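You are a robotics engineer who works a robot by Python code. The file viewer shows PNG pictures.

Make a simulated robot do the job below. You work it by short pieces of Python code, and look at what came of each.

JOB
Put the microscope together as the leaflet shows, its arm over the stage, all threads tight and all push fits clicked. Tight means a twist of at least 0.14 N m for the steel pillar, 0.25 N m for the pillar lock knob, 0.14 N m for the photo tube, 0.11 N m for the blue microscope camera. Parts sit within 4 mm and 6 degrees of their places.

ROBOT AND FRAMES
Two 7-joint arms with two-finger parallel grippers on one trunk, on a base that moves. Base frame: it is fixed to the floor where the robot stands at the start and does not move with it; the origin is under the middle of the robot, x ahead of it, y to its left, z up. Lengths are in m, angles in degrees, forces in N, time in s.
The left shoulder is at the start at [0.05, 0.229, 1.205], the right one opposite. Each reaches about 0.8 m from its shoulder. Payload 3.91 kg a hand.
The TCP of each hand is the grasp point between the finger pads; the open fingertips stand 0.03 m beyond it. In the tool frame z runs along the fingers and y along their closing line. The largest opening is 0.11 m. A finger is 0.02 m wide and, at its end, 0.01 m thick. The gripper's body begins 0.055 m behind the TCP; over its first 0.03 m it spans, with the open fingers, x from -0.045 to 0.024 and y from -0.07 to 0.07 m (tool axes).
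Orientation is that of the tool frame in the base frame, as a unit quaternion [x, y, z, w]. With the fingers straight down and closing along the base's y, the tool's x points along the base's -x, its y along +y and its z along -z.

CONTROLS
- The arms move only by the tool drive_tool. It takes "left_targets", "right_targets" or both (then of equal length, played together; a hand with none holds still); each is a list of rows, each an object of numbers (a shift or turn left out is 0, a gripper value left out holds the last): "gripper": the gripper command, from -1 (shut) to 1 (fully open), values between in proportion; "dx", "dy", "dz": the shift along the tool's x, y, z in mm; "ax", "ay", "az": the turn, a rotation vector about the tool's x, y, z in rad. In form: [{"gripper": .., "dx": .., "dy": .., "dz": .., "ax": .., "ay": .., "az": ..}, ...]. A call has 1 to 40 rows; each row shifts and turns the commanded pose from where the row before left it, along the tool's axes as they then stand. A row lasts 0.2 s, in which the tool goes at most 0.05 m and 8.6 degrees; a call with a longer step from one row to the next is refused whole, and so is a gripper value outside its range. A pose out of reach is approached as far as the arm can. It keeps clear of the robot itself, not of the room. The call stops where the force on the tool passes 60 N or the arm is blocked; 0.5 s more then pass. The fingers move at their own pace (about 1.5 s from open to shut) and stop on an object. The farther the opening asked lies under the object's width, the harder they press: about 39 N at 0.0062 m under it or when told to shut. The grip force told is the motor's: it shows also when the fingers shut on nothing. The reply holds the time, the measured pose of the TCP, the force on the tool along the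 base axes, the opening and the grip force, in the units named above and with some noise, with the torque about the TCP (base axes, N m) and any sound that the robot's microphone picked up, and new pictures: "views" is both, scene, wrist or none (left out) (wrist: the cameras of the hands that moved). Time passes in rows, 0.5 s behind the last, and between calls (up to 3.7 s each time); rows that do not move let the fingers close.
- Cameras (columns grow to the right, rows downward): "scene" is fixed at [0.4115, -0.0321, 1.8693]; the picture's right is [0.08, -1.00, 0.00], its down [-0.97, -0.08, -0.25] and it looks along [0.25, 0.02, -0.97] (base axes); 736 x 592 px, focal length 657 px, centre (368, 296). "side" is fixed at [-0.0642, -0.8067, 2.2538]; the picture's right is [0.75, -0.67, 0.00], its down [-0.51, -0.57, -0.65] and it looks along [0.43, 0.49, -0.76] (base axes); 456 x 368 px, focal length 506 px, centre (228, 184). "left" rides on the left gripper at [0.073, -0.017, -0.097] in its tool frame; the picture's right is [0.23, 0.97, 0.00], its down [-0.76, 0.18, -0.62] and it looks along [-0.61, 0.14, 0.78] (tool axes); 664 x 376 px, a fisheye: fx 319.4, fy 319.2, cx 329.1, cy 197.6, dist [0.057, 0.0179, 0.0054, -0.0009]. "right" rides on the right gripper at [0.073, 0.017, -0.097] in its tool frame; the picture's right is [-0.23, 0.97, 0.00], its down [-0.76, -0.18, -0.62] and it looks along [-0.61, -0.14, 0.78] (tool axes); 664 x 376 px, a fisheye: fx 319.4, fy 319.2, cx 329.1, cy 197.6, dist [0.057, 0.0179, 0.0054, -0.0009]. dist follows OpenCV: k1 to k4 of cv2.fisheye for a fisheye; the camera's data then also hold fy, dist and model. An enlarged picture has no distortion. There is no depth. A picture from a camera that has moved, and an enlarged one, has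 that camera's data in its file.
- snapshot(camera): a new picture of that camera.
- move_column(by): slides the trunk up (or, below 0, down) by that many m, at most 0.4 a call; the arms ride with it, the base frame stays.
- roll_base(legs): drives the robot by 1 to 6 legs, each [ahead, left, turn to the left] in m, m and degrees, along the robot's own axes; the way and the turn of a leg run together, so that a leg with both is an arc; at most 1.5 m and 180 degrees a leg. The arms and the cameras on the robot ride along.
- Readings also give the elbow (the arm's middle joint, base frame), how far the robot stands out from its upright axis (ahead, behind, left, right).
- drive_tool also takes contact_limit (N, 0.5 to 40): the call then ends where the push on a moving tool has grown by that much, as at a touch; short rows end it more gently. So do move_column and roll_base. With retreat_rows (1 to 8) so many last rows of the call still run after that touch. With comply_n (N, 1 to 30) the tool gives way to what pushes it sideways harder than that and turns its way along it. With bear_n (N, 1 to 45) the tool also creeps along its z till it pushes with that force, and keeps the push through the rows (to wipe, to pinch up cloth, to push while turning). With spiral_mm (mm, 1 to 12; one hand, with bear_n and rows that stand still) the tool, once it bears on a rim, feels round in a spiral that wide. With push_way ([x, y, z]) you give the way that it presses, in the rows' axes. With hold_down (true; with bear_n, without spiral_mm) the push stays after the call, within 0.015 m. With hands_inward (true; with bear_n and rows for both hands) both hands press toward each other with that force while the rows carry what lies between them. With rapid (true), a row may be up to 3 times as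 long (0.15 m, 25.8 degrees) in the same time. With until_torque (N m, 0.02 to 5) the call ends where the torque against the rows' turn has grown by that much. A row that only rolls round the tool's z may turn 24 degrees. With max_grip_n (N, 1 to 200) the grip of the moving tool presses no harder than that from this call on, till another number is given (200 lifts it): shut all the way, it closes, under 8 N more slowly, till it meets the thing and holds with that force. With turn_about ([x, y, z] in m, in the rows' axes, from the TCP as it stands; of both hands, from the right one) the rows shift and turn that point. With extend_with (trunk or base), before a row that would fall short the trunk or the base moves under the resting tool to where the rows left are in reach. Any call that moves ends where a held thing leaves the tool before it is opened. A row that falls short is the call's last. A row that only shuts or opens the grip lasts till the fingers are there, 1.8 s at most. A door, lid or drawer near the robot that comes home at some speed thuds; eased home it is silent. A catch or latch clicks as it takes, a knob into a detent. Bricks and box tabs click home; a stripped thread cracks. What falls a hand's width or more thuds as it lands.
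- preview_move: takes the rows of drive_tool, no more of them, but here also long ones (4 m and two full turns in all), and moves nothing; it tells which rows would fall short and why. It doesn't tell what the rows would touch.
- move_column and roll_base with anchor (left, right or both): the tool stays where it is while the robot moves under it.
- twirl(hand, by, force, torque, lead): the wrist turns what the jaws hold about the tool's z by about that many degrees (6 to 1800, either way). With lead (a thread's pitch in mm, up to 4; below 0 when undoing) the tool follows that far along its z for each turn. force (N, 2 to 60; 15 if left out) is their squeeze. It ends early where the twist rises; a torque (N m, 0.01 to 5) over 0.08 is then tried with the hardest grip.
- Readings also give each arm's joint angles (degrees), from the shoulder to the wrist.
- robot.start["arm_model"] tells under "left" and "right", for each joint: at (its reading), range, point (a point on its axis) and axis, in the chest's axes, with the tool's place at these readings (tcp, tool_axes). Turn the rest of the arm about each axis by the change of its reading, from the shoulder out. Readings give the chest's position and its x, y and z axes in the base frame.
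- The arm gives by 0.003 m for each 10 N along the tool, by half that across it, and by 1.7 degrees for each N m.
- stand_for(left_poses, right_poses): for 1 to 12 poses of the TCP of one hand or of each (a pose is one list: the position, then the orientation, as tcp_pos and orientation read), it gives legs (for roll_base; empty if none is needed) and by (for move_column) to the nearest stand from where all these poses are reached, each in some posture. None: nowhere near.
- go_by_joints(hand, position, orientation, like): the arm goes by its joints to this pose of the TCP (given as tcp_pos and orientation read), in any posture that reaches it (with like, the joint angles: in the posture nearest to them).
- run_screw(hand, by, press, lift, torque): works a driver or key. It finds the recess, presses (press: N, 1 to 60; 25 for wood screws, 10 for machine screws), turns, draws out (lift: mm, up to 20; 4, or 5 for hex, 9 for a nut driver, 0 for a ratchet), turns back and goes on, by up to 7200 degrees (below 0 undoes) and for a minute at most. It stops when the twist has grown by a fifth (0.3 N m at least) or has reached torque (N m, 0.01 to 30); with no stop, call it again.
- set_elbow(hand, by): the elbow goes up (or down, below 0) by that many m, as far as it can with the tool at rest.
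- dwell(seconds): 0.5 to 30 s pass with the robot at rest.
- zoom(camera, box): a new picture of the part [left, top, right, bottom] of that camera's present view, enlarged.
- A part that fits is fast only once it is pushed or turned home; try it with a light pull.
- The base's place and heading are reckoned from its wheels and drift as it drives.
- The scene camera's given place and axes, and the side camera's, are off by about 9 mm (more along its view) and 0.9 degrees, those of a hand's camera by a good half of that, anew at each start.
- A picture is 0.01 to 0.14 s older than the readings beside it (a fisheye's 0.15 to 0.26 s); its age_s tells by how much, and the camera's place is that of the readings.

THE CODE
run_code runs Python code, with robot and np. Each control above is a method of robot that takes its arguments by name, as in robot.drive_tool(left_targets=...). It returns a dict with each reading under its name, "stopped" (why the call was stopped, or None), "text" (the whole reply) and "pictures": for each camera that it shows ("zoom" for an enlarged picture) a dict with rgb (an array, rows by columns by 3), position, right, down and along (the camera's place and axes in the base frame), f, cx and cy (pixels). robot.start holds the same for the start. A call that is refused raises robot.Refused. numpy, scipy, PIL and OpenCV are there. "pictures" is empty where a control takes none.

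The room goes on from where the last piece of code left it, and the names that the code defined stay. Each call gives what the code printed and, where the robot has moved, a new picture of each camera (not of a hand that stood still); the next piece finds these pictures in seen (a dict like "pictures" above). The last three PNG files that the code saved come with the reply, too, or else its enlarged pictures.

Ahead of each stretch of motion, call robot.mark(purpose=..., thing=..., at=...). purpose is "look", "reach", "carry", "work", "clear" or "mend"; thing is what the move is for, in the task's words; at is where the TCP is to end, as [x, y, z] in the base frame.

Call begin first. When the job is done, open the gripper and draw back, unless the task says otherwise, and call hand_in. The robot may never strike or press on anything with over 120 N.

Request:
begin()

```text
The code runs in /workdir/runs/start0.
time_s: 0.0
left_tcp_pos: [0.4814, 0.1568, 1.208]
left_orientation: [0.0, 1.0, 0.0, 0.001]
left_contact_force: [-0.2, 0.2, 0.4]
left_wrist_torque: [0.02, 0.01, 0.0]
left_opening: 0.1103
left_grasp_force: 0.1
left_joint angles: [118.2, 32.4, -96.4, 84.3, -67.1, 101.1, -127.1]
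left_elbow: [0.2941, 0.378, 1.3315]
right_tcp_pos: [0.3298, -0.1239, 1.1872]
right_orientation: [0.0, 1.0, 0.0, 0.0]
right_contact_force: [-0.4, 0.2, -0.2]
right_wrist_torque: [0.0, 0.01, 0.0]
right_opening: 0.1101
right_grasp_force: 0.1
right_joint angles: [96.4, 34.7, -61.2, 118.5, -68.3, 115.2, -89.9]
right_elbow: [0.3116, -0.3899, 1.2451]
trunk travel left (down, up): [-0.425, 0.078]
robot x, y, heading: [-0.004, -0.0008, 0.2]
stands out: [0.53, 0.295, 0.444, 0.46]
chest position: [-0.0009, -0.0003, 1.2053]
chest axes: [[1.0, 0.0, 0.0], [0.0, 1.0, 0.0], [0.0, 0.0, 1.0]]
at 0 s; pictures: scene, right, left, side
```

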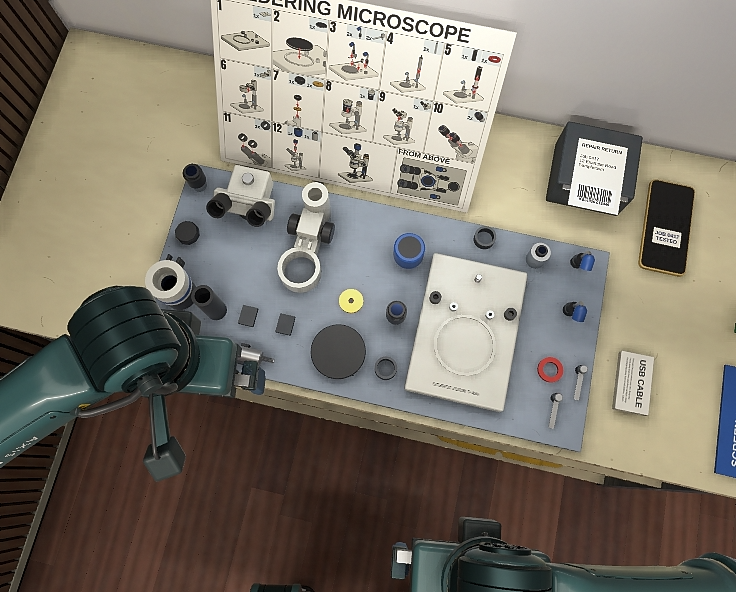

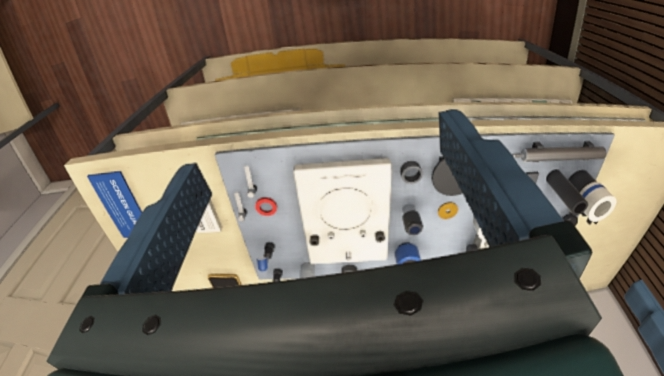

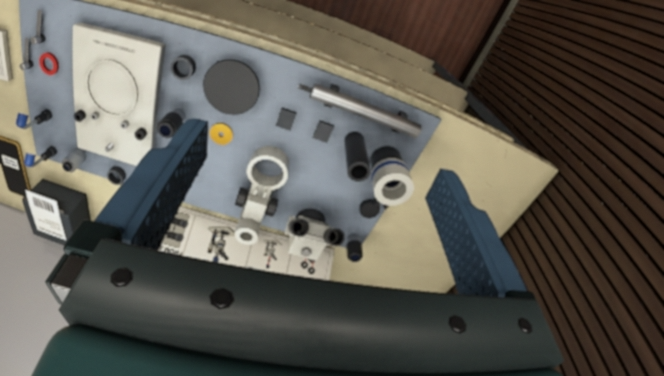

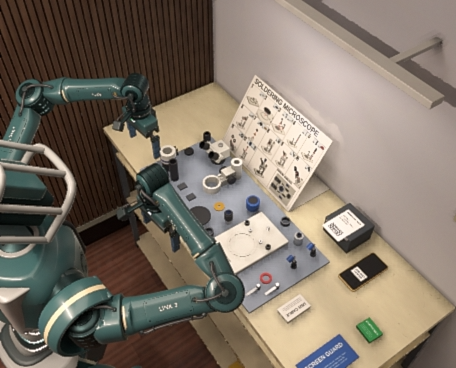

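```python
import os, json
from PIL import Image
print(os.getcwd(), os.listdir('.'))
print(robot.start.keys())
print(robot.start['arm_model'])
def Z(cam, box, name=None):
    r = robot.zoom(camera=cam, box=box)
    p = r['pictures']['zoom']
    if name: Image.fromarray(p['rgb']).save(name)
    return p
p=Z('scene',[205,0,525,220],'z1.png')
print({k:(v if k!='rgb' else v.shape) for k,v in p.items()})
p=Z('scene',[210,0,340,100],'z2.png')
p=Z('scene',[320,10,450,110],'z3.png')
```

```text
/workdir/runs/start0 ['now.json', '.link', '.new', '.mark', '.shown', 'printed.txt', 'pics']
dict_keys(['stopped', 'text', 'time_s', 'left_tcp_pos', 'left_orientation', 'left_contact_force', 'left_wrist_torque', 'left_opening', 'left_grasp_force', 'left_joint angles', 'left_elbow', 'right_tcp_pos', 'right_orientation', 'right_contact_force', 'right_wrist_torque', 'right_opening', 'right_grasp_force', 'right_joint angles', 'right_elbow', 'trunk travel left (down, up)', 'robot x, y, heading', 'stands out', 'chest position', 'chest axes', 'pictures', 'arm_model'])
{'left': {'at': [118.24, 32.42, -96.35, 84.33, -67.12, 101.12, -127.13], 'range': [[-66.0, 170.0], [-23.0, 147.0], [-147.0, 147.0], [2.0, 144.0], [-164.0, 164.0], [-115.0, 115.0], [-172.0, 172.0]], 'point': [[0.05, 0.1646, 0.0], [0.05, 0.229, 0.0], [0.1192, 0.2789, 0.0371], [0.291, 0.3784, 0.1269], [0.3616, 0.3157, 0.1531], [0.4825, 0.1562, 0.1926], [0.4826, 0.1562, 0.1376]], 'axis': [[0.0, -1.0, 0.0], [-0.4731, 0.0, 0.881], [-0.7437, -0.5361, -0.3994], [0.418, 0.0934, -0.9036], [-0.5927, 0.7819, -0.1933], [0.7969, 0.6042, 0.0008], [-0.001, 0.0, 1.0]], 'slides': [False, False, False, False, False, False, False], 'tcp': [0.4827, 0.1562, 0.0026], 'tool_axes': [[-1.0, -0.0006, -0.001], [-0.0006, 1.0, 0.0], [0.001, 0.0, -1.0]]}, 'right':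 {'at': [96.38, 34.73, -61.24, 118.53, -68.26, 115.16, -89.94], 'range': [[-66.0, 170.0], [-23.0, 147.0], [-147.0, 147.0], [2.0, 144.0], [-164.0, 164.0], [-115.0, 115.0], [-172.0, 172.0]], 'point': [[0.05, -0.1646, 0.0], [0.05, -0.229, 0.0], [0.126, -0.282, 0.0085], [0.312, -0.3912, 0.039], [0.3305, -0.3075, 0.0865], [0.3303, -0.1228, 0.1733], [0.3303, -0.1228, 0.1183]], 'axis': [[0.0, -1.0, 0.0], [0.1112, 0.0, -0.9938], [0.8167, -0.5697, 0.0914], [-0.3699, -0.3954, 0.8407], [-0.001, 0.9051, 0.4253], [-1.0, -0.0011, 0.0], [0.0, 0.0001, -1.0]], 'slides': [False, False, False, False, False, False, False], 'tcp': [0.3303, -0.1228, -0.0167], 'tool_axes': [[-1.0, 0.0, 0.0], [0.0, 1.0, 0.0001], [0.0, 0.0001, -1.0]]}}
{'position': array([ 0.4115, -0.0321,  1.8693]), 'right': array([ 0.0783, -0.9969,  0.    ]), 'down': array([-0.9651, -0.0758, -0.2508]), 'along': array([ 0.25  ,  0.0196, -0.968 ]), 'f': 1511.2, 'cx': 374.9, 'cy': 680.8, 'age_s': 0.053, 'rgb': (592, 736, 3)}
at 0 s; pictures: z1.png, z2.png, z3.png
```

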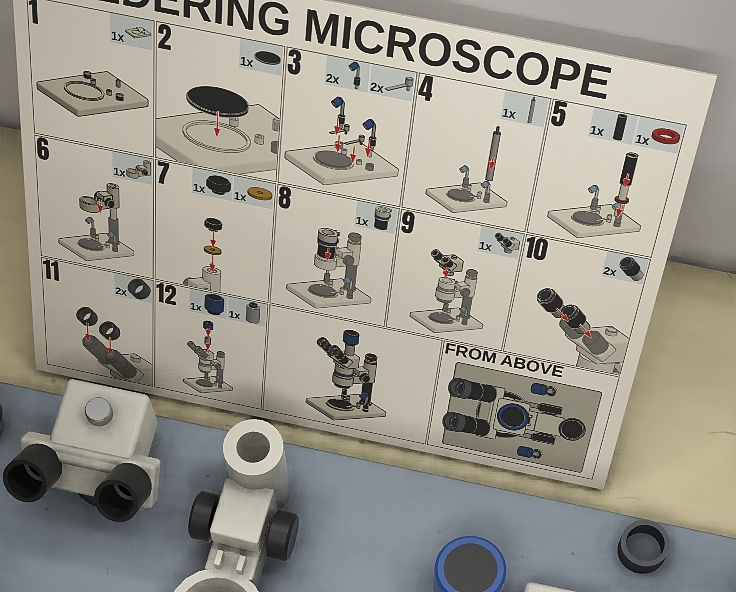

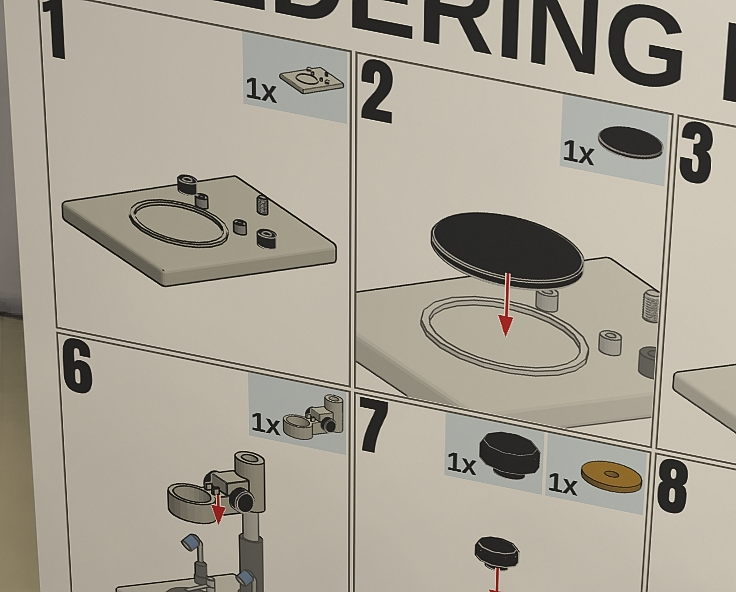

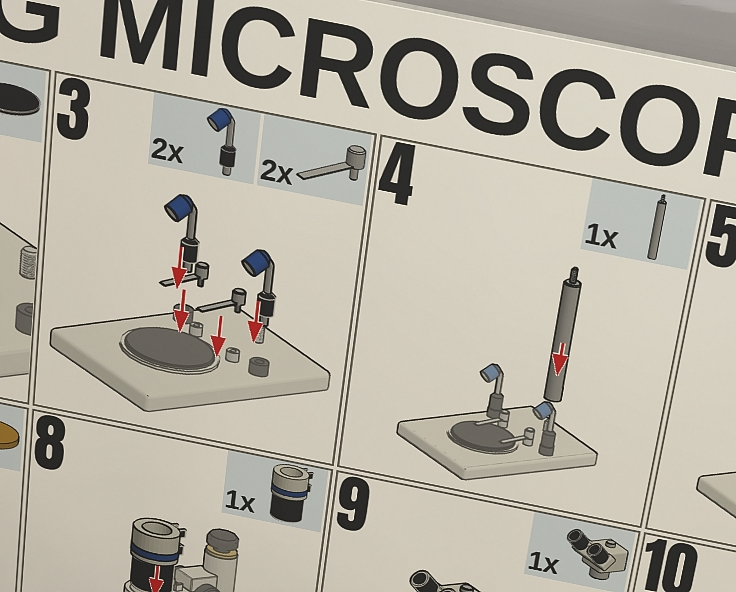

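```python
p=Z('scene',[425,35,515,115],'z1.png')
p=Z('scene',[215,55,335,135],'z2.png')
p=Z('scene',[320,75,440,150],'z3.png')
```

```text
at 0 s; pictures: z1.png, z2.png, z3.png
```

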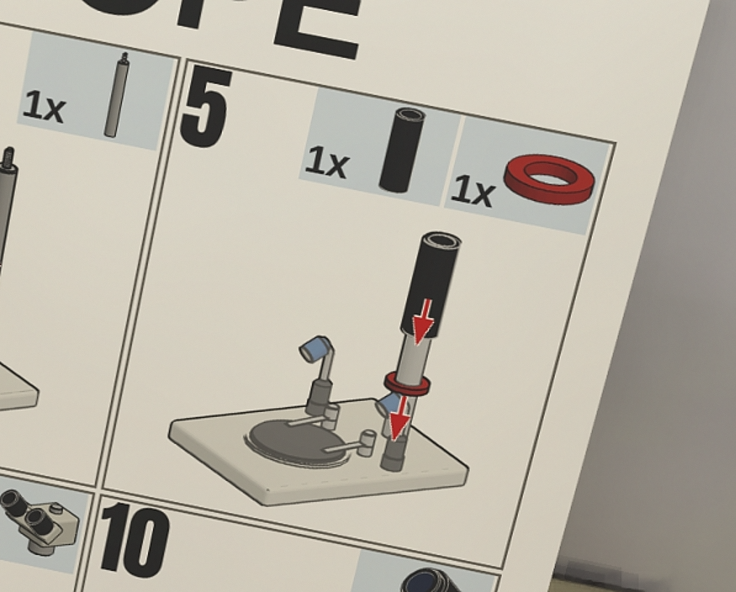

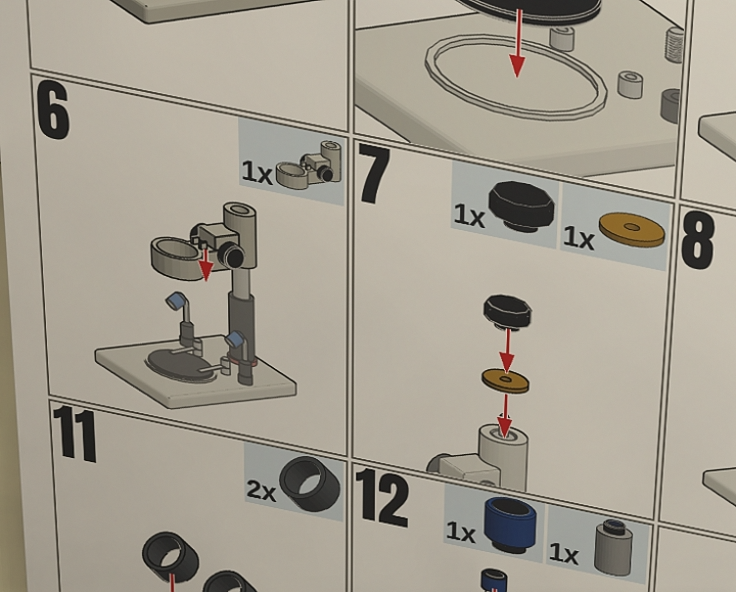

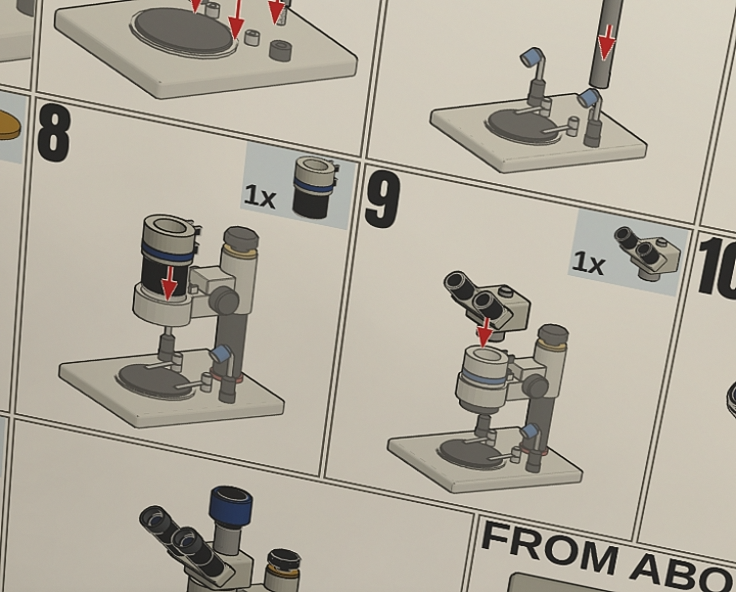

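```python
p=Z('scene',[415,90,505,165],'z1.png')
p=Z('scene',[215,105,335,185],'z2.png')
p=Z('scene',[385,140,480,215],'z3.png')
```

```text
at 0 s; pictures: z1.png, z2.png, z3.png
```

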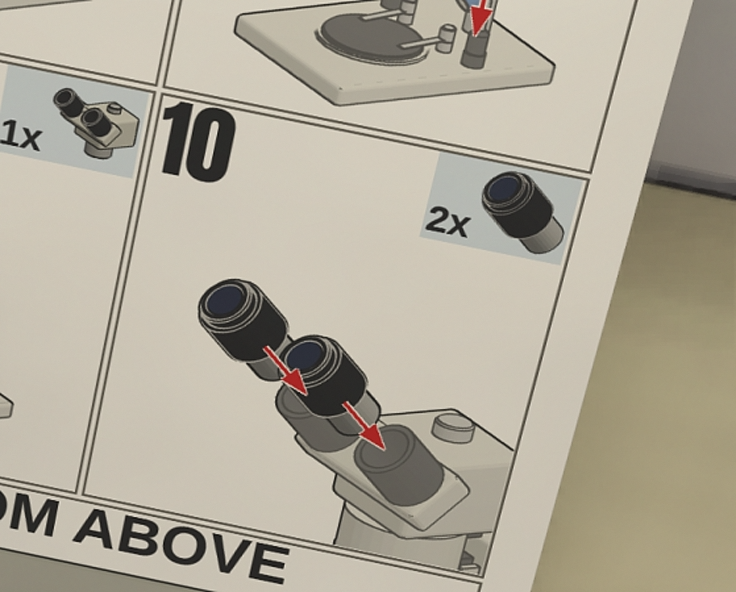

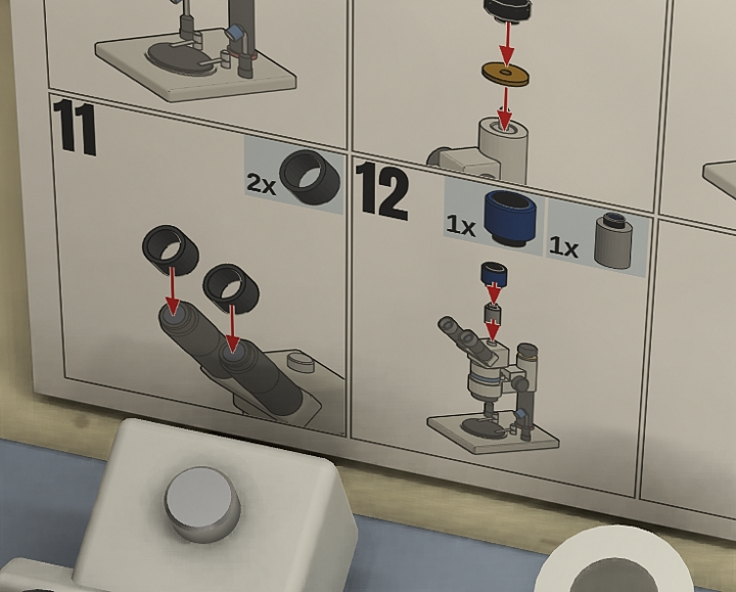

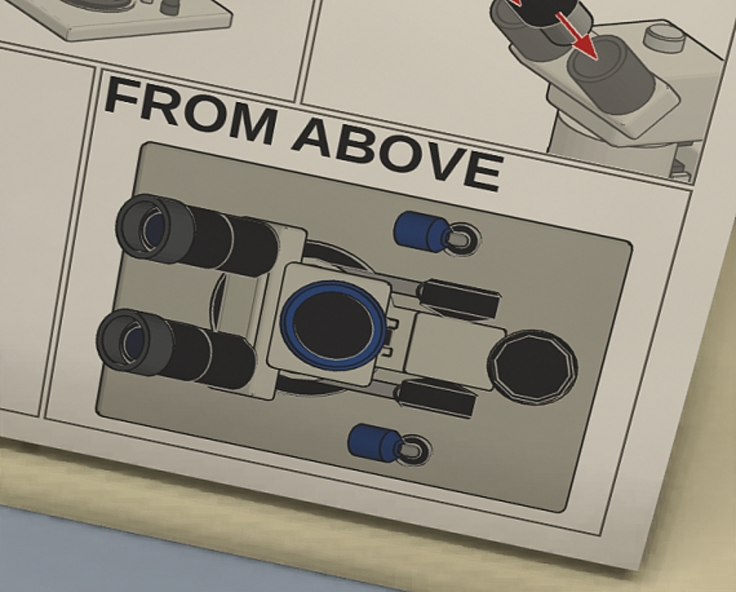

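```python
p=Z('scene',[310,120,405,200],'z1.png')
p=Z('scene',[130,140,350,320],'z2.png')
p=Z('scene',[400,215,620,450],'z3.png')
```

```text
at 0 s; pictures: z1.png, z2.png, z3.png
```

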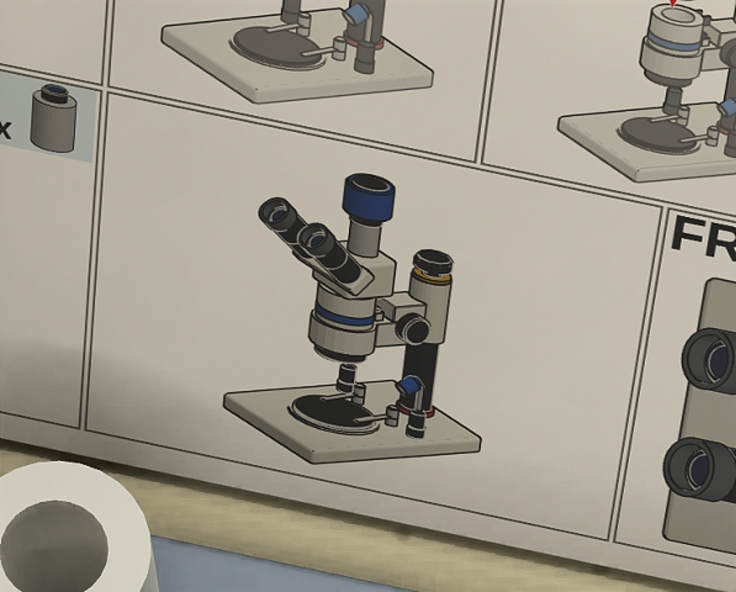

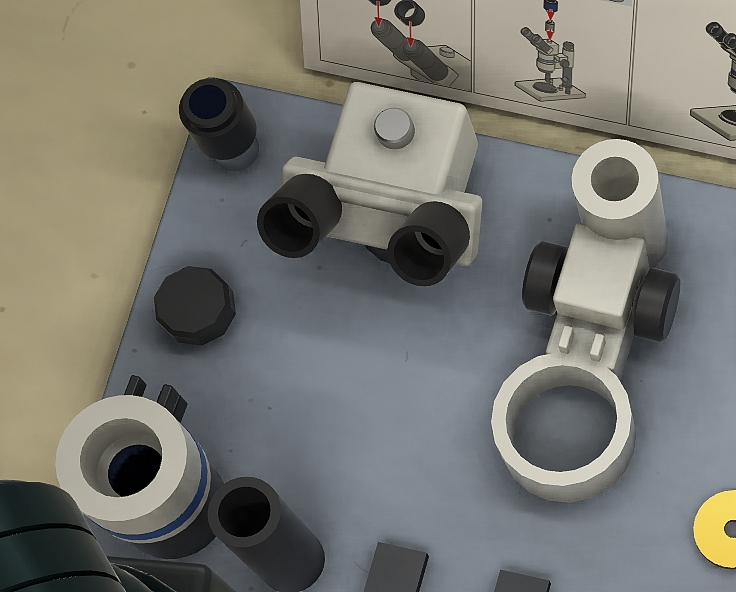

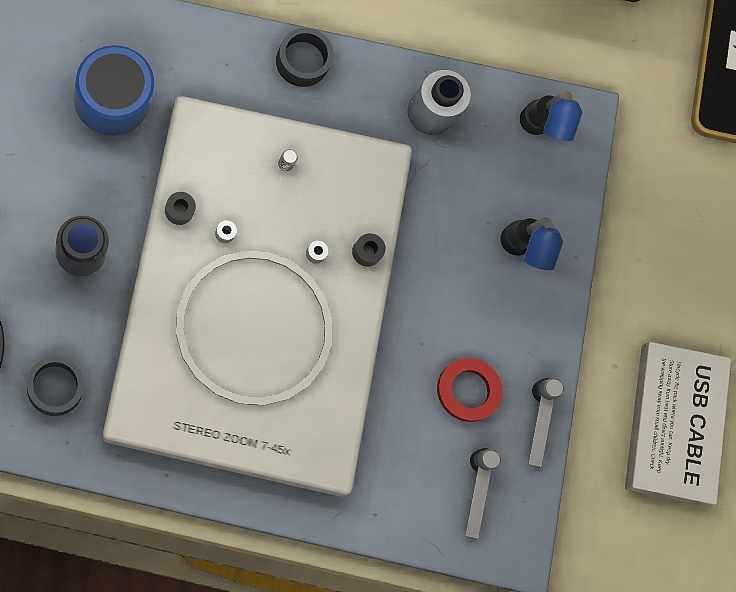

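```python
p=Z('left',[270,60,450,240],'z1.png')
print({k:(v if k!='rgb' else v.shape) for k,v in p.items()})
p=Z('right',[490,120,630,240],'z2.png')
p=Z('side',[140,115,270,225],'z3.png')
```

```text
{'position': array([0.4093, 0.1394, 1.3041]), 'right': array([-0.2275,  0.9738,  0.    ]), 'down': array([0.7612, 0.1778, 0.6237]), 'along': array([ 0.6073,  0.1419, -0.7817]), 'f': 1083.2, 'cx': 213.3, 'cy': 513.1, 'age_s': 0.242, 'rgb': (664, 664, 3)}
at 0 s; pictures: z1.png, z2.png, z3.png
```

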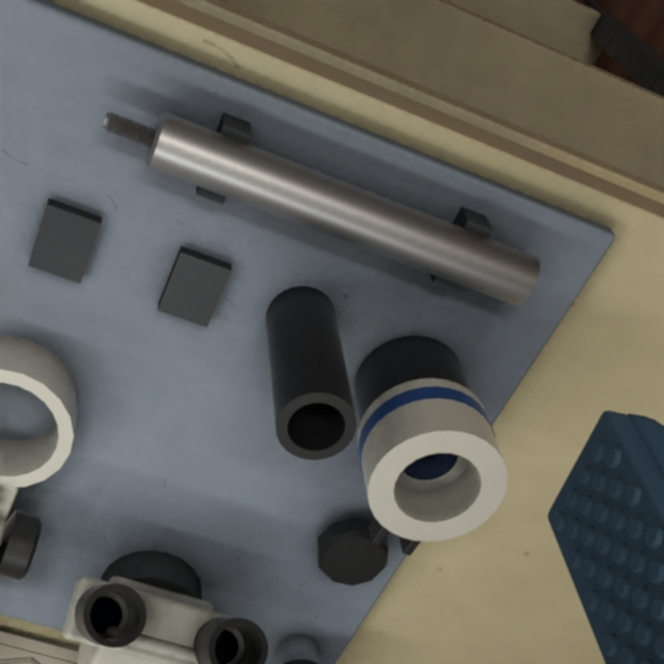

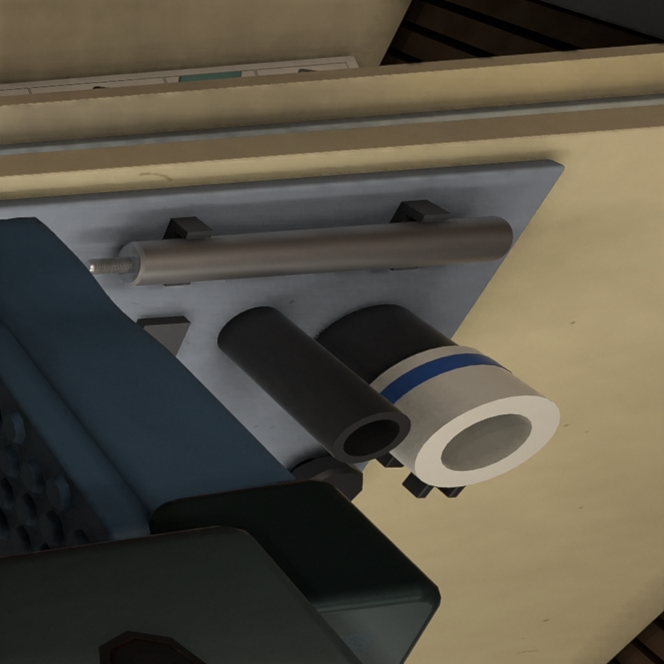

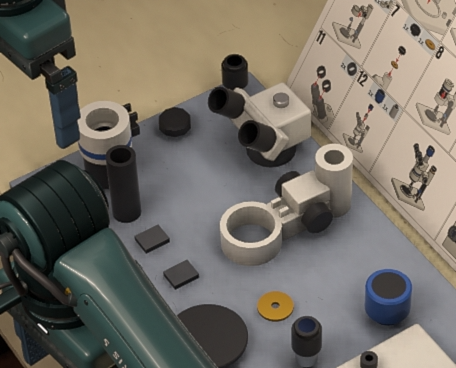

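```python
p=Z('side',[210,190,335,310],'z1.png')
p=Z('right',[215,140,345,290],'z2.png')
p=Z('right',[340,140,480,280],'z3.png')
```

```text
at 0 s; pictures: z1.png, z2.png, z3.png
```

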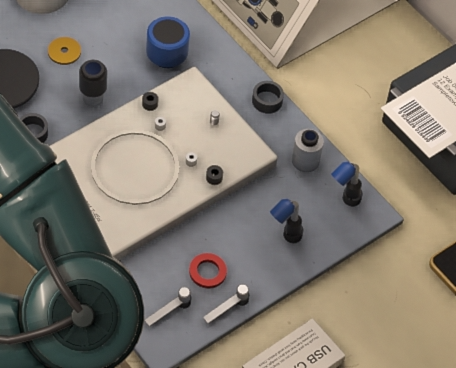

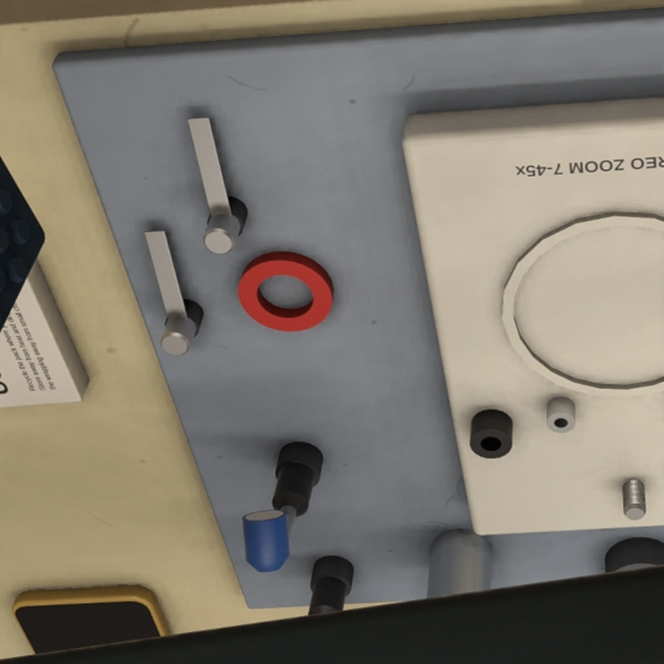

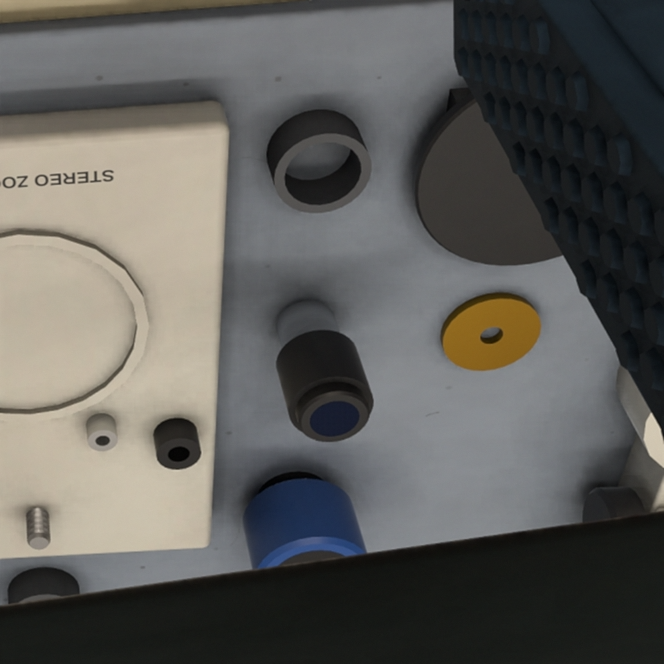

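```python
for i in range(5):
    r=robot.snapshot(camera='left')
    p=r['pictures']['left']
    print(r.keys() if i==0 else '', p['position'],p['right'],p['along'])
print(r['text'])
print({k:(v if k!='rgb' else v.shape) for k,v in p.items()})
print(os.listdir('pics')[:20])
print([m for m in dir(robot) if not m.startswith('_')])
import cv2, scipy; print(cv2.__version__, scipy.__version__)
```

```text
dict_keys(['stopped', 'text', 'taken', 'pictures']) [0.4093 0.1394 1.3041] [-0.2275  0.9738  0.    ] [ 0.6073  0.1419 -0.7817]
 [0.4093 0.1394 1.3041] [-0.2275  0.9738  0.    ] [ 0.6073  0.1419 -0.7817]
 [0.4093 0.1394 1.3041] [-0.2275  0.9738  0.    ] [ 0.6073  0.1419 -0.7817]
 [0.4093 0.1394 1.3041] [-0.2275  0.9738  0.    ] [ 0.6073  0.1419 -0.7817]
 [0.4093 0.1394 1.3041] [-0.2275  0.9738  0.    ] [ 0.6073  0.1419 -0.7817]
taken
{'position': array([0.4093, 0.1394, 1.3041]), 'right': array([-0.2275,  0.9738,  0.    ]), 'down': array([0.7612, 0.1778, 0.6237]), 'along': array([ 0.6073,  0.1419, -0.7817]), 'f': 319.4, 'cx': 329.1, 'cy': 197.6, 'fy': 319.2, 'dist': array([ 0.057 ,  0.0179,  0.0054, -0.0009]), 'model': 'fisheye', 'age_s': 0.242, 'rgb': (376, 664, 3)}
['011_zoom.png', '001_scene.png', '001_right.png', '007_zoom.json', '012_zoom.json', '024_left.png', '004_zoom.png', '013_zoom.json', '008_zoom.png', '000_scene.png', '003_zoom.json', '017_zoom.json', '005_zoom.png', '000_left.json', '001_right.json', '000_left.png', '015_zoom.json', '002_zoom.json', '021_left.json', '018_zoom.png']
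['Refused', 'start']
4.12.0 1.16.1
at 0 s; pictures: none, as the robot has not moved
```

```python
lib = r'''
import numpy as np, cv2, pickle, os
from PIL import Image, ImageDraw
from scipy.spatial.transform import Rotation as Rot, Slerp
from scipy.optimize import least_squares
np.set_printoptions(precision=4, suppress=True, linewidth=160)
A=lambda *a: np.array(a,float) if len(a)>1 else np.array(a[0],float)
def unit(v): v=np.array(v,float); return v/np.linalg.norm(v)
def orth(M):
    u,s,vt=np.linalg.svd(M); return u@vt
# camera corrections: rotation vector and shift, both in the camera's own axes
if 'CAL' not in globals(): CAL={c:np.zeros(6) for c in ['scene','side','left','right']}
if 'PICS' not in globals(): PICS={}
def pose_of(p,cal=None):
    c=(cal or CAL)[p['cam']]
    R=orth(np.c_[p['right'],p['down'],p['along']])
    return np.array(p['position'])+R@c[3:6], R@Rot.from_rotvec(c[:3]).as_matrix()
def proj(p,X,cal=None):
    t,R=pose_of(p,cal); Y=(np.atleast_2d(X)-t)@R
    if p.get('model')=='fisheye':
        r=np.hypot(Y[:,0],Y[:,1]); th=np.arctan2(r,Y[:,2]); k=p['dist']
        td=th*(1+k[0]*th**2+k[1]*th**4+k[2]*th**6+k[3]*th**8); s=td/np.maximum(r,1e-12)
        uv=np.c_[p['f']*Y[:,0]*s+p['cx'],p['fy']*Y[:,1]*s+p['cy']]
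    else:
        uv=np.c_[p['f']*Y[:,0]/Y[:,2]+p['cx'],p['f']*Y[:,1]/Y[:,2]+p['cy']]
    return uv if np.ndim(X)>1 else uv[0]
def ray(p,uv,cal=None):
    t,R=pose_of(p,cal)
    if p.get('model')=='fisheye':
        x=(uv[0]-p['cx'])/p['f']; y=(uv[1]-p['cy'])/p['fy']; td=np.hypot(x,y); th=td; k=p['dist']
        for i in range(20): th=td/(1+k[0]*th**2+k[1]*th**4+k[2]*th**6+k[3]*th**8)
        d=A(x/max(td,1e-12)*np.sin(th),y/max(td,1e-12)*np.sin(th),np.cos(th))
    else: d=unit([(uv[0]-p['cx'])/p['f'],(uv[1]-p['cy'])/p['f'],1])
    return t,R@d
def onz(p,uv,z,cal=None):
    t,d=ray(p,uv,cal); return t+d*(z-t[2])/d[2]
def tri(obs,cal=None):
    M=np.zeros((3,3)); b=np.zeros(3); L=[]
    for p,uv in obs:
        if isinstance(p,str): p=PICS[p]
        t,d=ray(p,uv,cal); P=np.eye(3)-np.outer(d,d); M+=P; b+=P@t; L.append((t,P))
    X=np.linalg.solve(M,b); return X,[round(1000*np.linalg.norm(P@(X-t)),2) for t,P in L]
def snap(cam,name=None):
    p=dict(robot.snapshot(camera=cam)['pictures'][cam]); p['cam']=cam
    if name: PICS[name]=p
    return p
def zoom(cam,box,name=None):
    p=dict(robot.zoom(camera=cam,box=[float(b) for b in box])['pictures']['zoom']); p['cam']=cam; p['box']=list(box)
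    if name: PICS[name]=p
    return p
SIZE={'scene':(736,592),'side':(456,368),'left':(664,376),'right':(664,376)}
def zoomat(cam,X,half=None,name=None,full=None):
    full=full or snap(cam); u,v=proj(full,A(X)); W,H=SIZE[cam]
    if half is None: half=W/12
    hv=half*(H/W if cam in('scene','side') else 1)
    u=np.clip(u,half,W-half); v=np.clip(v,hv,H-hv)
    return zoom(cam,[round(u-half),round(v-hv),round(u+half),round(v+hv)],name)
def show(p,fn,curves=(),pts=(),gain=1.0,gamma=1.0,crop=None,scale=1,grid=0):
    if isinstance(p,str): p=PICS[p]
    im=(255*np.clip(p['rgb']/255.*gain,0,1)**gamma).astype(np.uint8)
    x0=y0=0
    if crop is not None: x0,y0,x1,y1=[int(c) for c in crop]; im=im[y0:y1,x0:x1]
    im=Image.fromarray(im)
    if scale!=1: im=im.resize((int(im.width*scale),int(im.height*scale)),Image.BICUBIC)
    d=ImageDraw.Draw(im); T=lambda uv:[((u-x0+.5)*scale-.5,(v-y0+.5)*scale-.5) for u,v in uv]
    cols=[(0,255,0),(255,0,255),(0,255,255),(255,128,0),(255,255,0)]
    for i,c in enumerate(curves):
        for q in T(proj(p,np.array(c))): d.point(q,fill=cols[i%5])
    for X in pts:
        u,v=T([proj(p,A(X))] if len(X)==3 else [X])[0]; d.line([u-5,v,u+5,v],fill=(255,0,0)); d.line([u,v-5,u,v+5],fill=(255,0,0))
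    if grid:
        for g in range(0,2000,grid):
            u,v=T([(g,g)])[0]
            if 0<=u<im.width: d.line([u,0,u,8],fill=(255,255,0)); d.text((u+2,8),str(g),fill=(255,255,0))
            if 0<=v<im.height: d.line([0,v,8,v],fill=(255,255,0)); d.text((10,v-4),str(g),fill=(255,255,0))
    if fn: im.save(fn)
    return im
def sheet(ims,fn,cols=2):
    w=max(i.width for i in ims); h=max(i.height for i in ims); n=len(ims); rows=(n+cols-1)//cols
    S=Image.new('RGB',(w*cols,h*rows))
    for k,i in enumerate(ims): S.paste(i,((k%cols)*w,(k//cols)*h))
    S.save(fn)
def circ(c,r,n=(0,0,1),N=120):
    n=unit(n); a=unit(np.cross(n,[0,1,0]) if abs(n[1])<.9 else np.cross(n,[1,0,0])); b=np.cross(n,a)
    t=np.linspace(0,2*np.pi,N,endpoint=False); return A(c)+r*(np.outer(np.cos(t),a)+np.outer(np.sin(t),b))
def seg(a,b,N=60): return np.linspace(A(a),A(b),N)
'''
open('lib.py','w').write(lib); exec(lib)
for c in SIZE: snap(c,c+'0')
for c in SIZE: print(c,{k:v for k,v in PICS[c+'0'].items() if k!='rgb'})
# rough table height
obs={'stud':[('scene0',(478,278)),('right0',(348,256)),('left0',(111,148))],
     'washer':[('scene0',(351,300)),('right0',(448,210)),('left0',(221,133))],
     'ring':[('scene0',(550,369)),('right0',(266,207)),('left0',(49,63)),('side0',(266,278))]}
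for k,o in obs.items(): print(k,tri(o))
```

```text
scene {'position': array([ 0.4115, -0.0321,  1.8693]), 'right': array([ 0.0783, -0.9969,  0.    ]), 'down': array([-0.9651, -0.0758, -0.2508]), 'along': array([ 0.25  ,  0.0196, -0.968 ]), 'f': 657.1, 'cx': 368.0, 'cy': 296.0, 'age_s': 0.053, 'cam': 'scene'}
side {'position': array([-0.0642, -0.8067,  2.2538]), 'right': array([ 0.746, -0.666,  0.   ]), 'down': array([-0.505 , -0.5656, -0.652 ]), 'along': array([ 0.4342,  0.4864, -0.7582]), 'f': 505.5, 'cx': 228.0, 'cy': 184.0, 'age_s': 0.068, 'cam': 'side'}
left {'position': array([0.4093, 0.1394, 1.3041]), 'right': array([-0.2275,  0.9738,  0.    ]), 'down': array([0.7612, 0.1778, 0.6237]), 'along': array([ 0.6073,  0.1419, -0.7817]), 'f': 319.4, 'cx': 329.1, 'cy': 197.6, 'fy': 319.2, 'dist': array([ 0.057 ,  0.0179,  0.0054, -0.0009]), 'model': 'fisheye', 'age_s': 0.242, 'cam': 'left'}
right {'position': array([ 0.2587, -0.105 ,  1.2846]), 'right': array([ 0.2262,  0.9741, -0.0007]), 'down': array([ 0.7621, -0.1765,  0.6229]), 'along': array([ 0.6067, -0.1414, -0.7823]), 'f': 319.4, 'cx': 329.1, 'cy': 197.6, 'fy': 319.2, 'dist': array([ 0.057 ,  0.0179,  0.0054, -0.0009]), 'model': 'fisheye', 'age_s': 0.24, 'cam': 'right'}
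stud (array([ 0.7135, -0.1756,  0.8829]), [np.float64(7.3), np.float64(2.54), np.float64(5.52)])
washer (array([0.6642, 0.0201, 0.8606]), [np.float64(5.49), np.float64(2.77), np.float64(2.89)])
ring (array([ 0.5737, -0.2891,  0.8684]), [np.float64(9.38), np.float64(2.98), np.float64(8.53), np.float64(13.47)])
at 0 s; pictures: none, as the robot has not moved
```

```python
zoom('scene',[415,245,535,341],'s_baseB'); zoom('scene',[400,315,525,415],'s_baseF'); zoom('scene',[505,345,625,441],'s_clips')
zoom('scene',[505,230,625,326],'s_lamps'); zoom('scene',[290,285,415,385],'s_plate'); zoom('scene',[380,205,505,305],'s_cam')
zoom('scene',[245,175,395,295],'s_arm'); zoom('scene',[165,150,290,250],'s_head'); zoom('scene',[135,240,260,340],'s_body'); zoom('scene',[200,295,320,391],'s_blocks')
show('s_baseB','z1.png',grid=100); show('s_baseF','z2.png',grid=100); show('s_clips','z3.png',grid=100)
```

```text
at 0 s; pictures: z1.png, z2.png, z3.png
```

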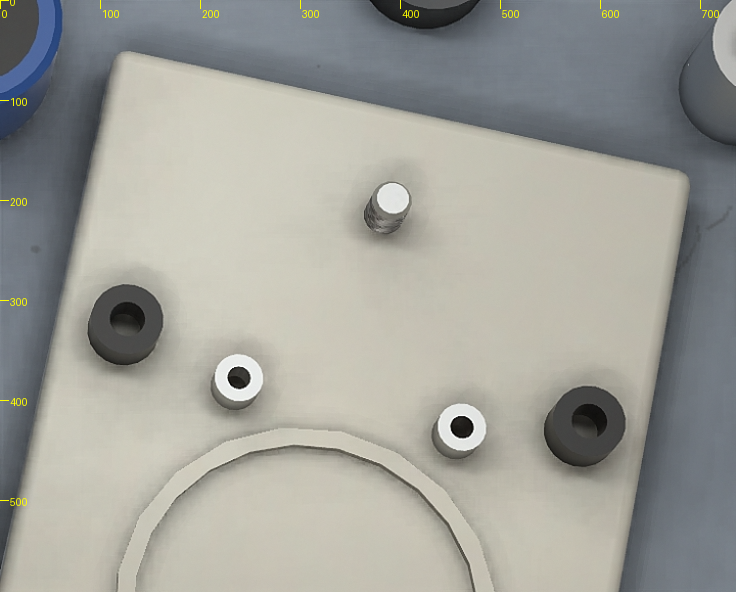

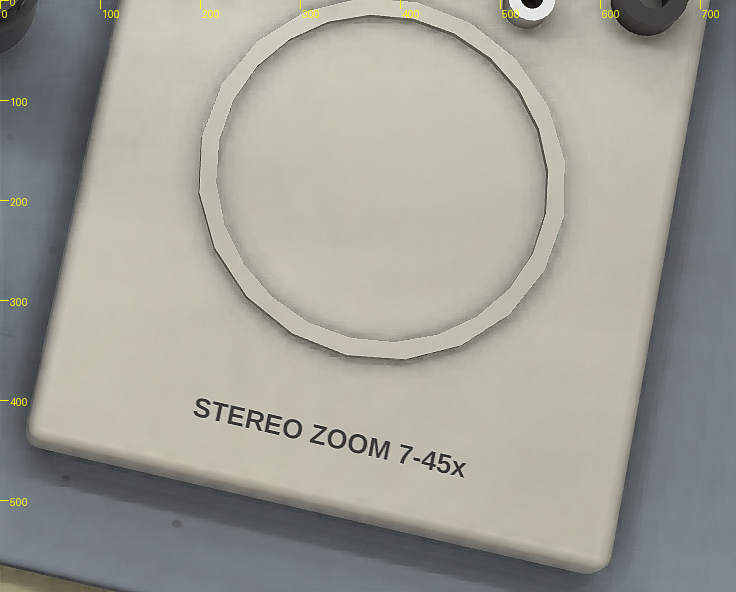

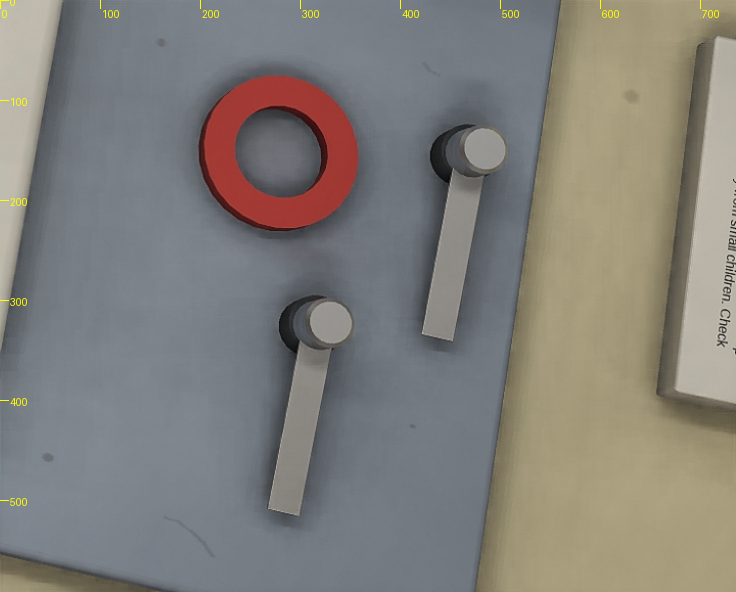

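```python
show('s_lamps','z1.png',grid=100,gamma=.7); show('s_plate','z2.png',grid=100,gamma=.7); show('s_cam','z3.png',grid=100,gamma=.7)
```

```text
at 0 s; pictures: z1.png, z2.png, z3.png
```

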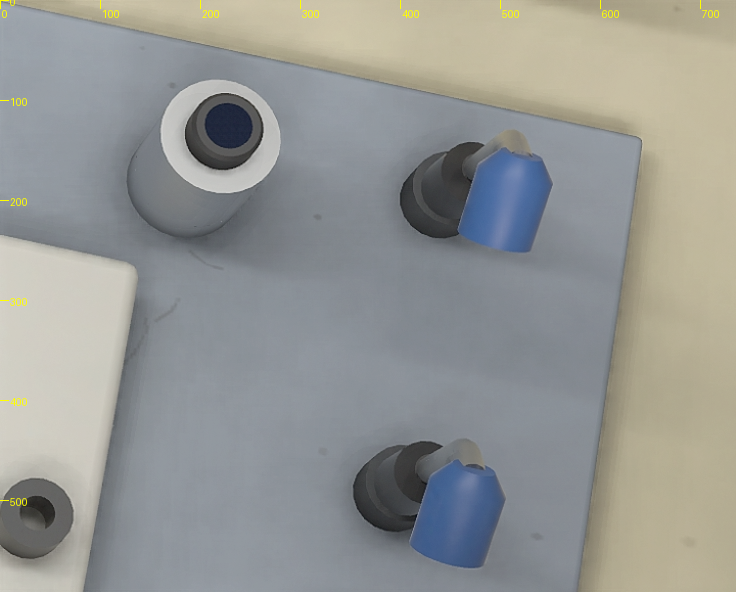

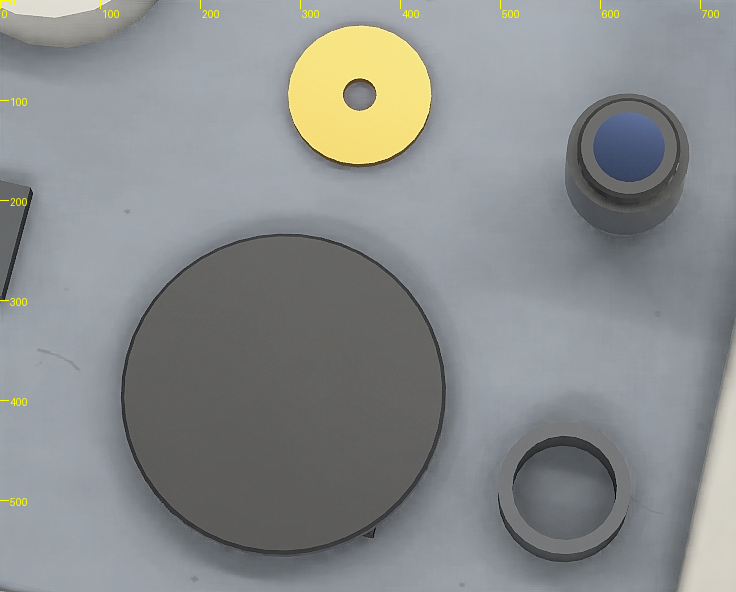

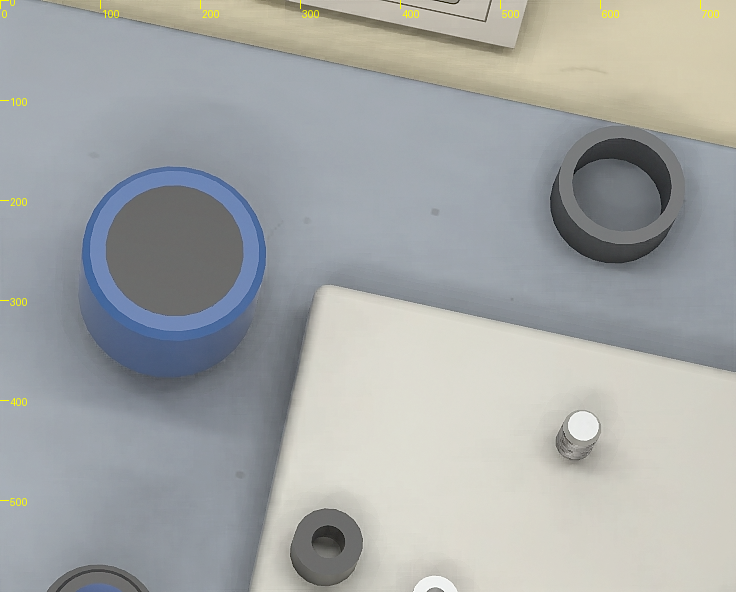

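```python
show('s_arm','z1.png',grid=100,gamma=.8); show('s_head','z2.png',grid=100,gamma=.7); show('s_body','z3.png',grid=100,gamma=.7)
```

```text
at 0 s; pictures: z1.png, z2.png, z3.png
```

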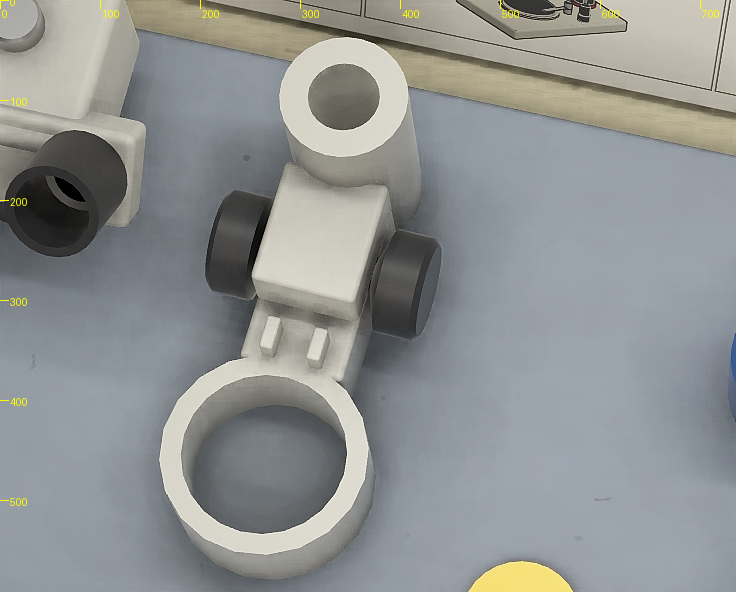

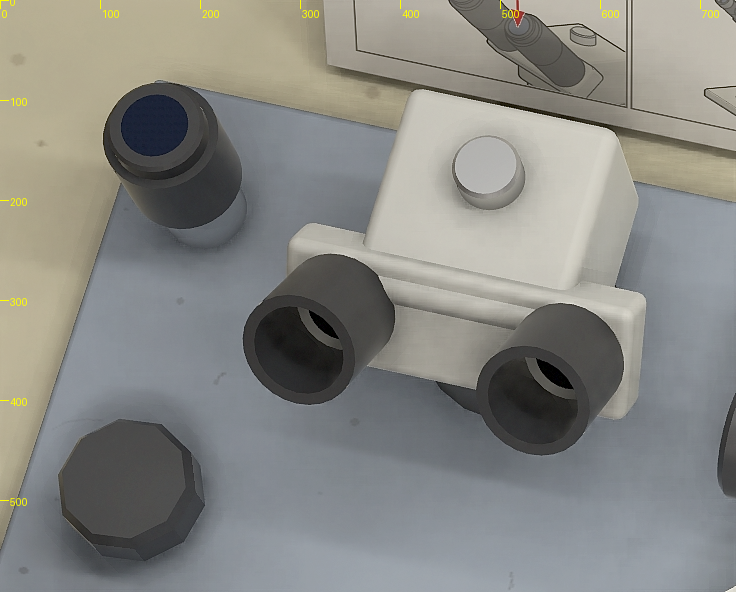

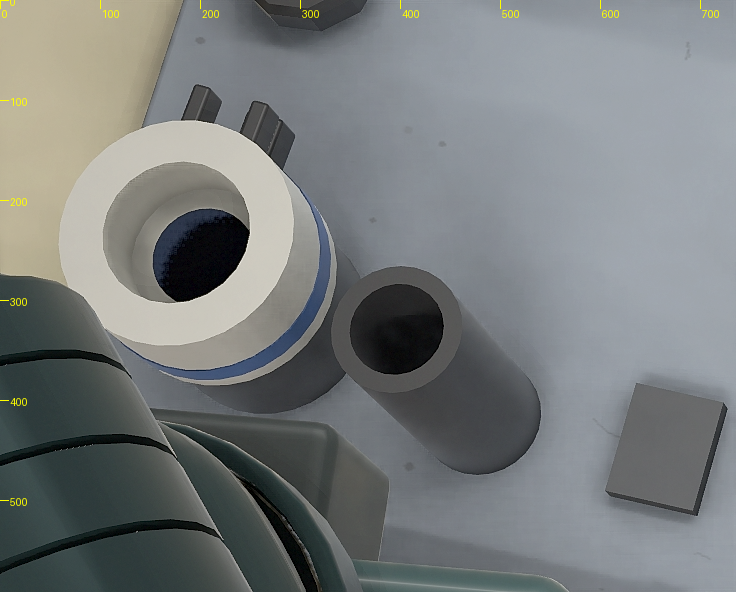

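```python
zoom('right',[295,170,405,280],'r_base'); zoom('right',[210,150,320,260],'r_clips'); zoom('right',[375,150,485,260],'r_plate')
zoom('right',[510,125,620,235],'r_body'); zoom('right',[230,205,340,315],'r_lamps')
show('r_base','z1.png',grid=100,gamma=.8); show('r_clips','z2.png',grid=100,gamma=.7); show('r_plate','z3.png',grid=100,gamma=.7)
```

```text
at 0 s; pictures: z1.png, z2.png, z3.png
```

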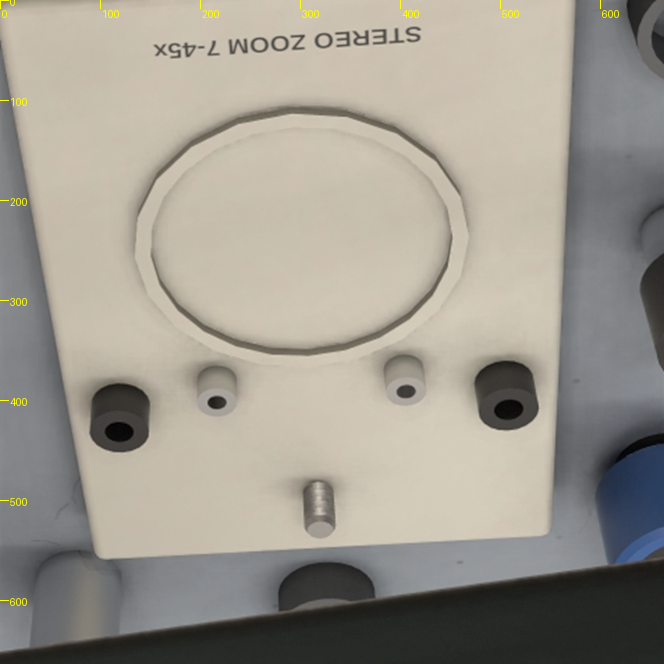

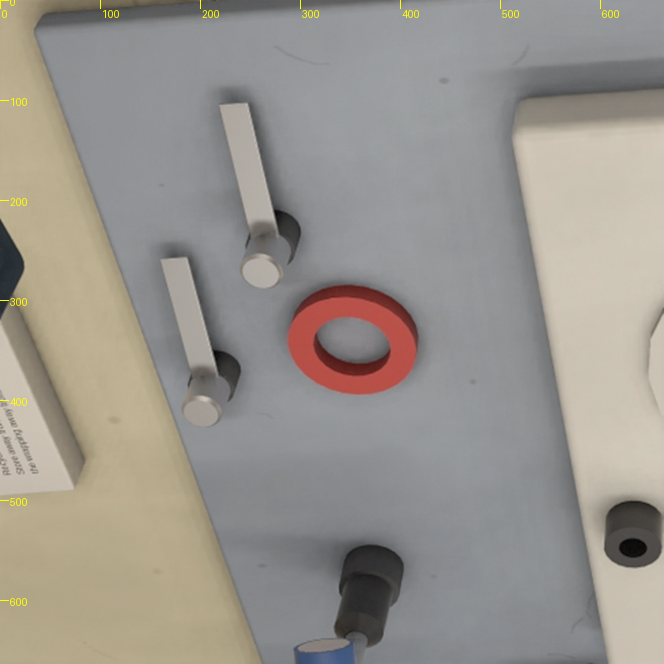

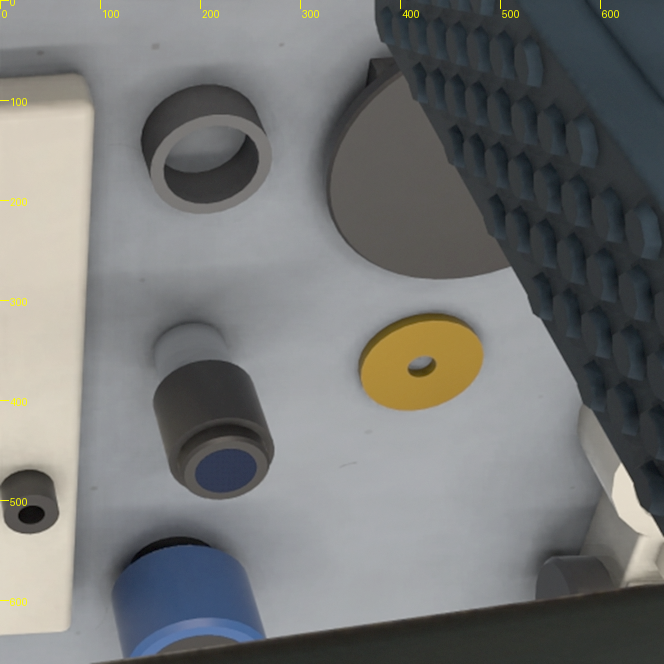

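```python
zoom('left',[60,55,170,165],'l_base'); zoom('left',[160,45,270,155],'l_plate'); zoom('left',[215,140,325,250],'l_arm')
zoom('left',[275,175,385,285],'l_head'); zoom('left',[320,110,430,220],'l_body'); zoom('left',[0,10,110,120],'l_clips'); zoom('left',[290,55,430,195],'l_pillar'); zoom('left',[0,90,130,220],'l_lamps')
show('l_base','z1.png',grid=100,gamma=.8); show('l_plate','z2.png',grid=100,gamma=.7); show('l_arm','z3.png',grid=100,gamma=.7)
```

```text
at 0 s; pictures: z1.png, z2.png, z3.png
```

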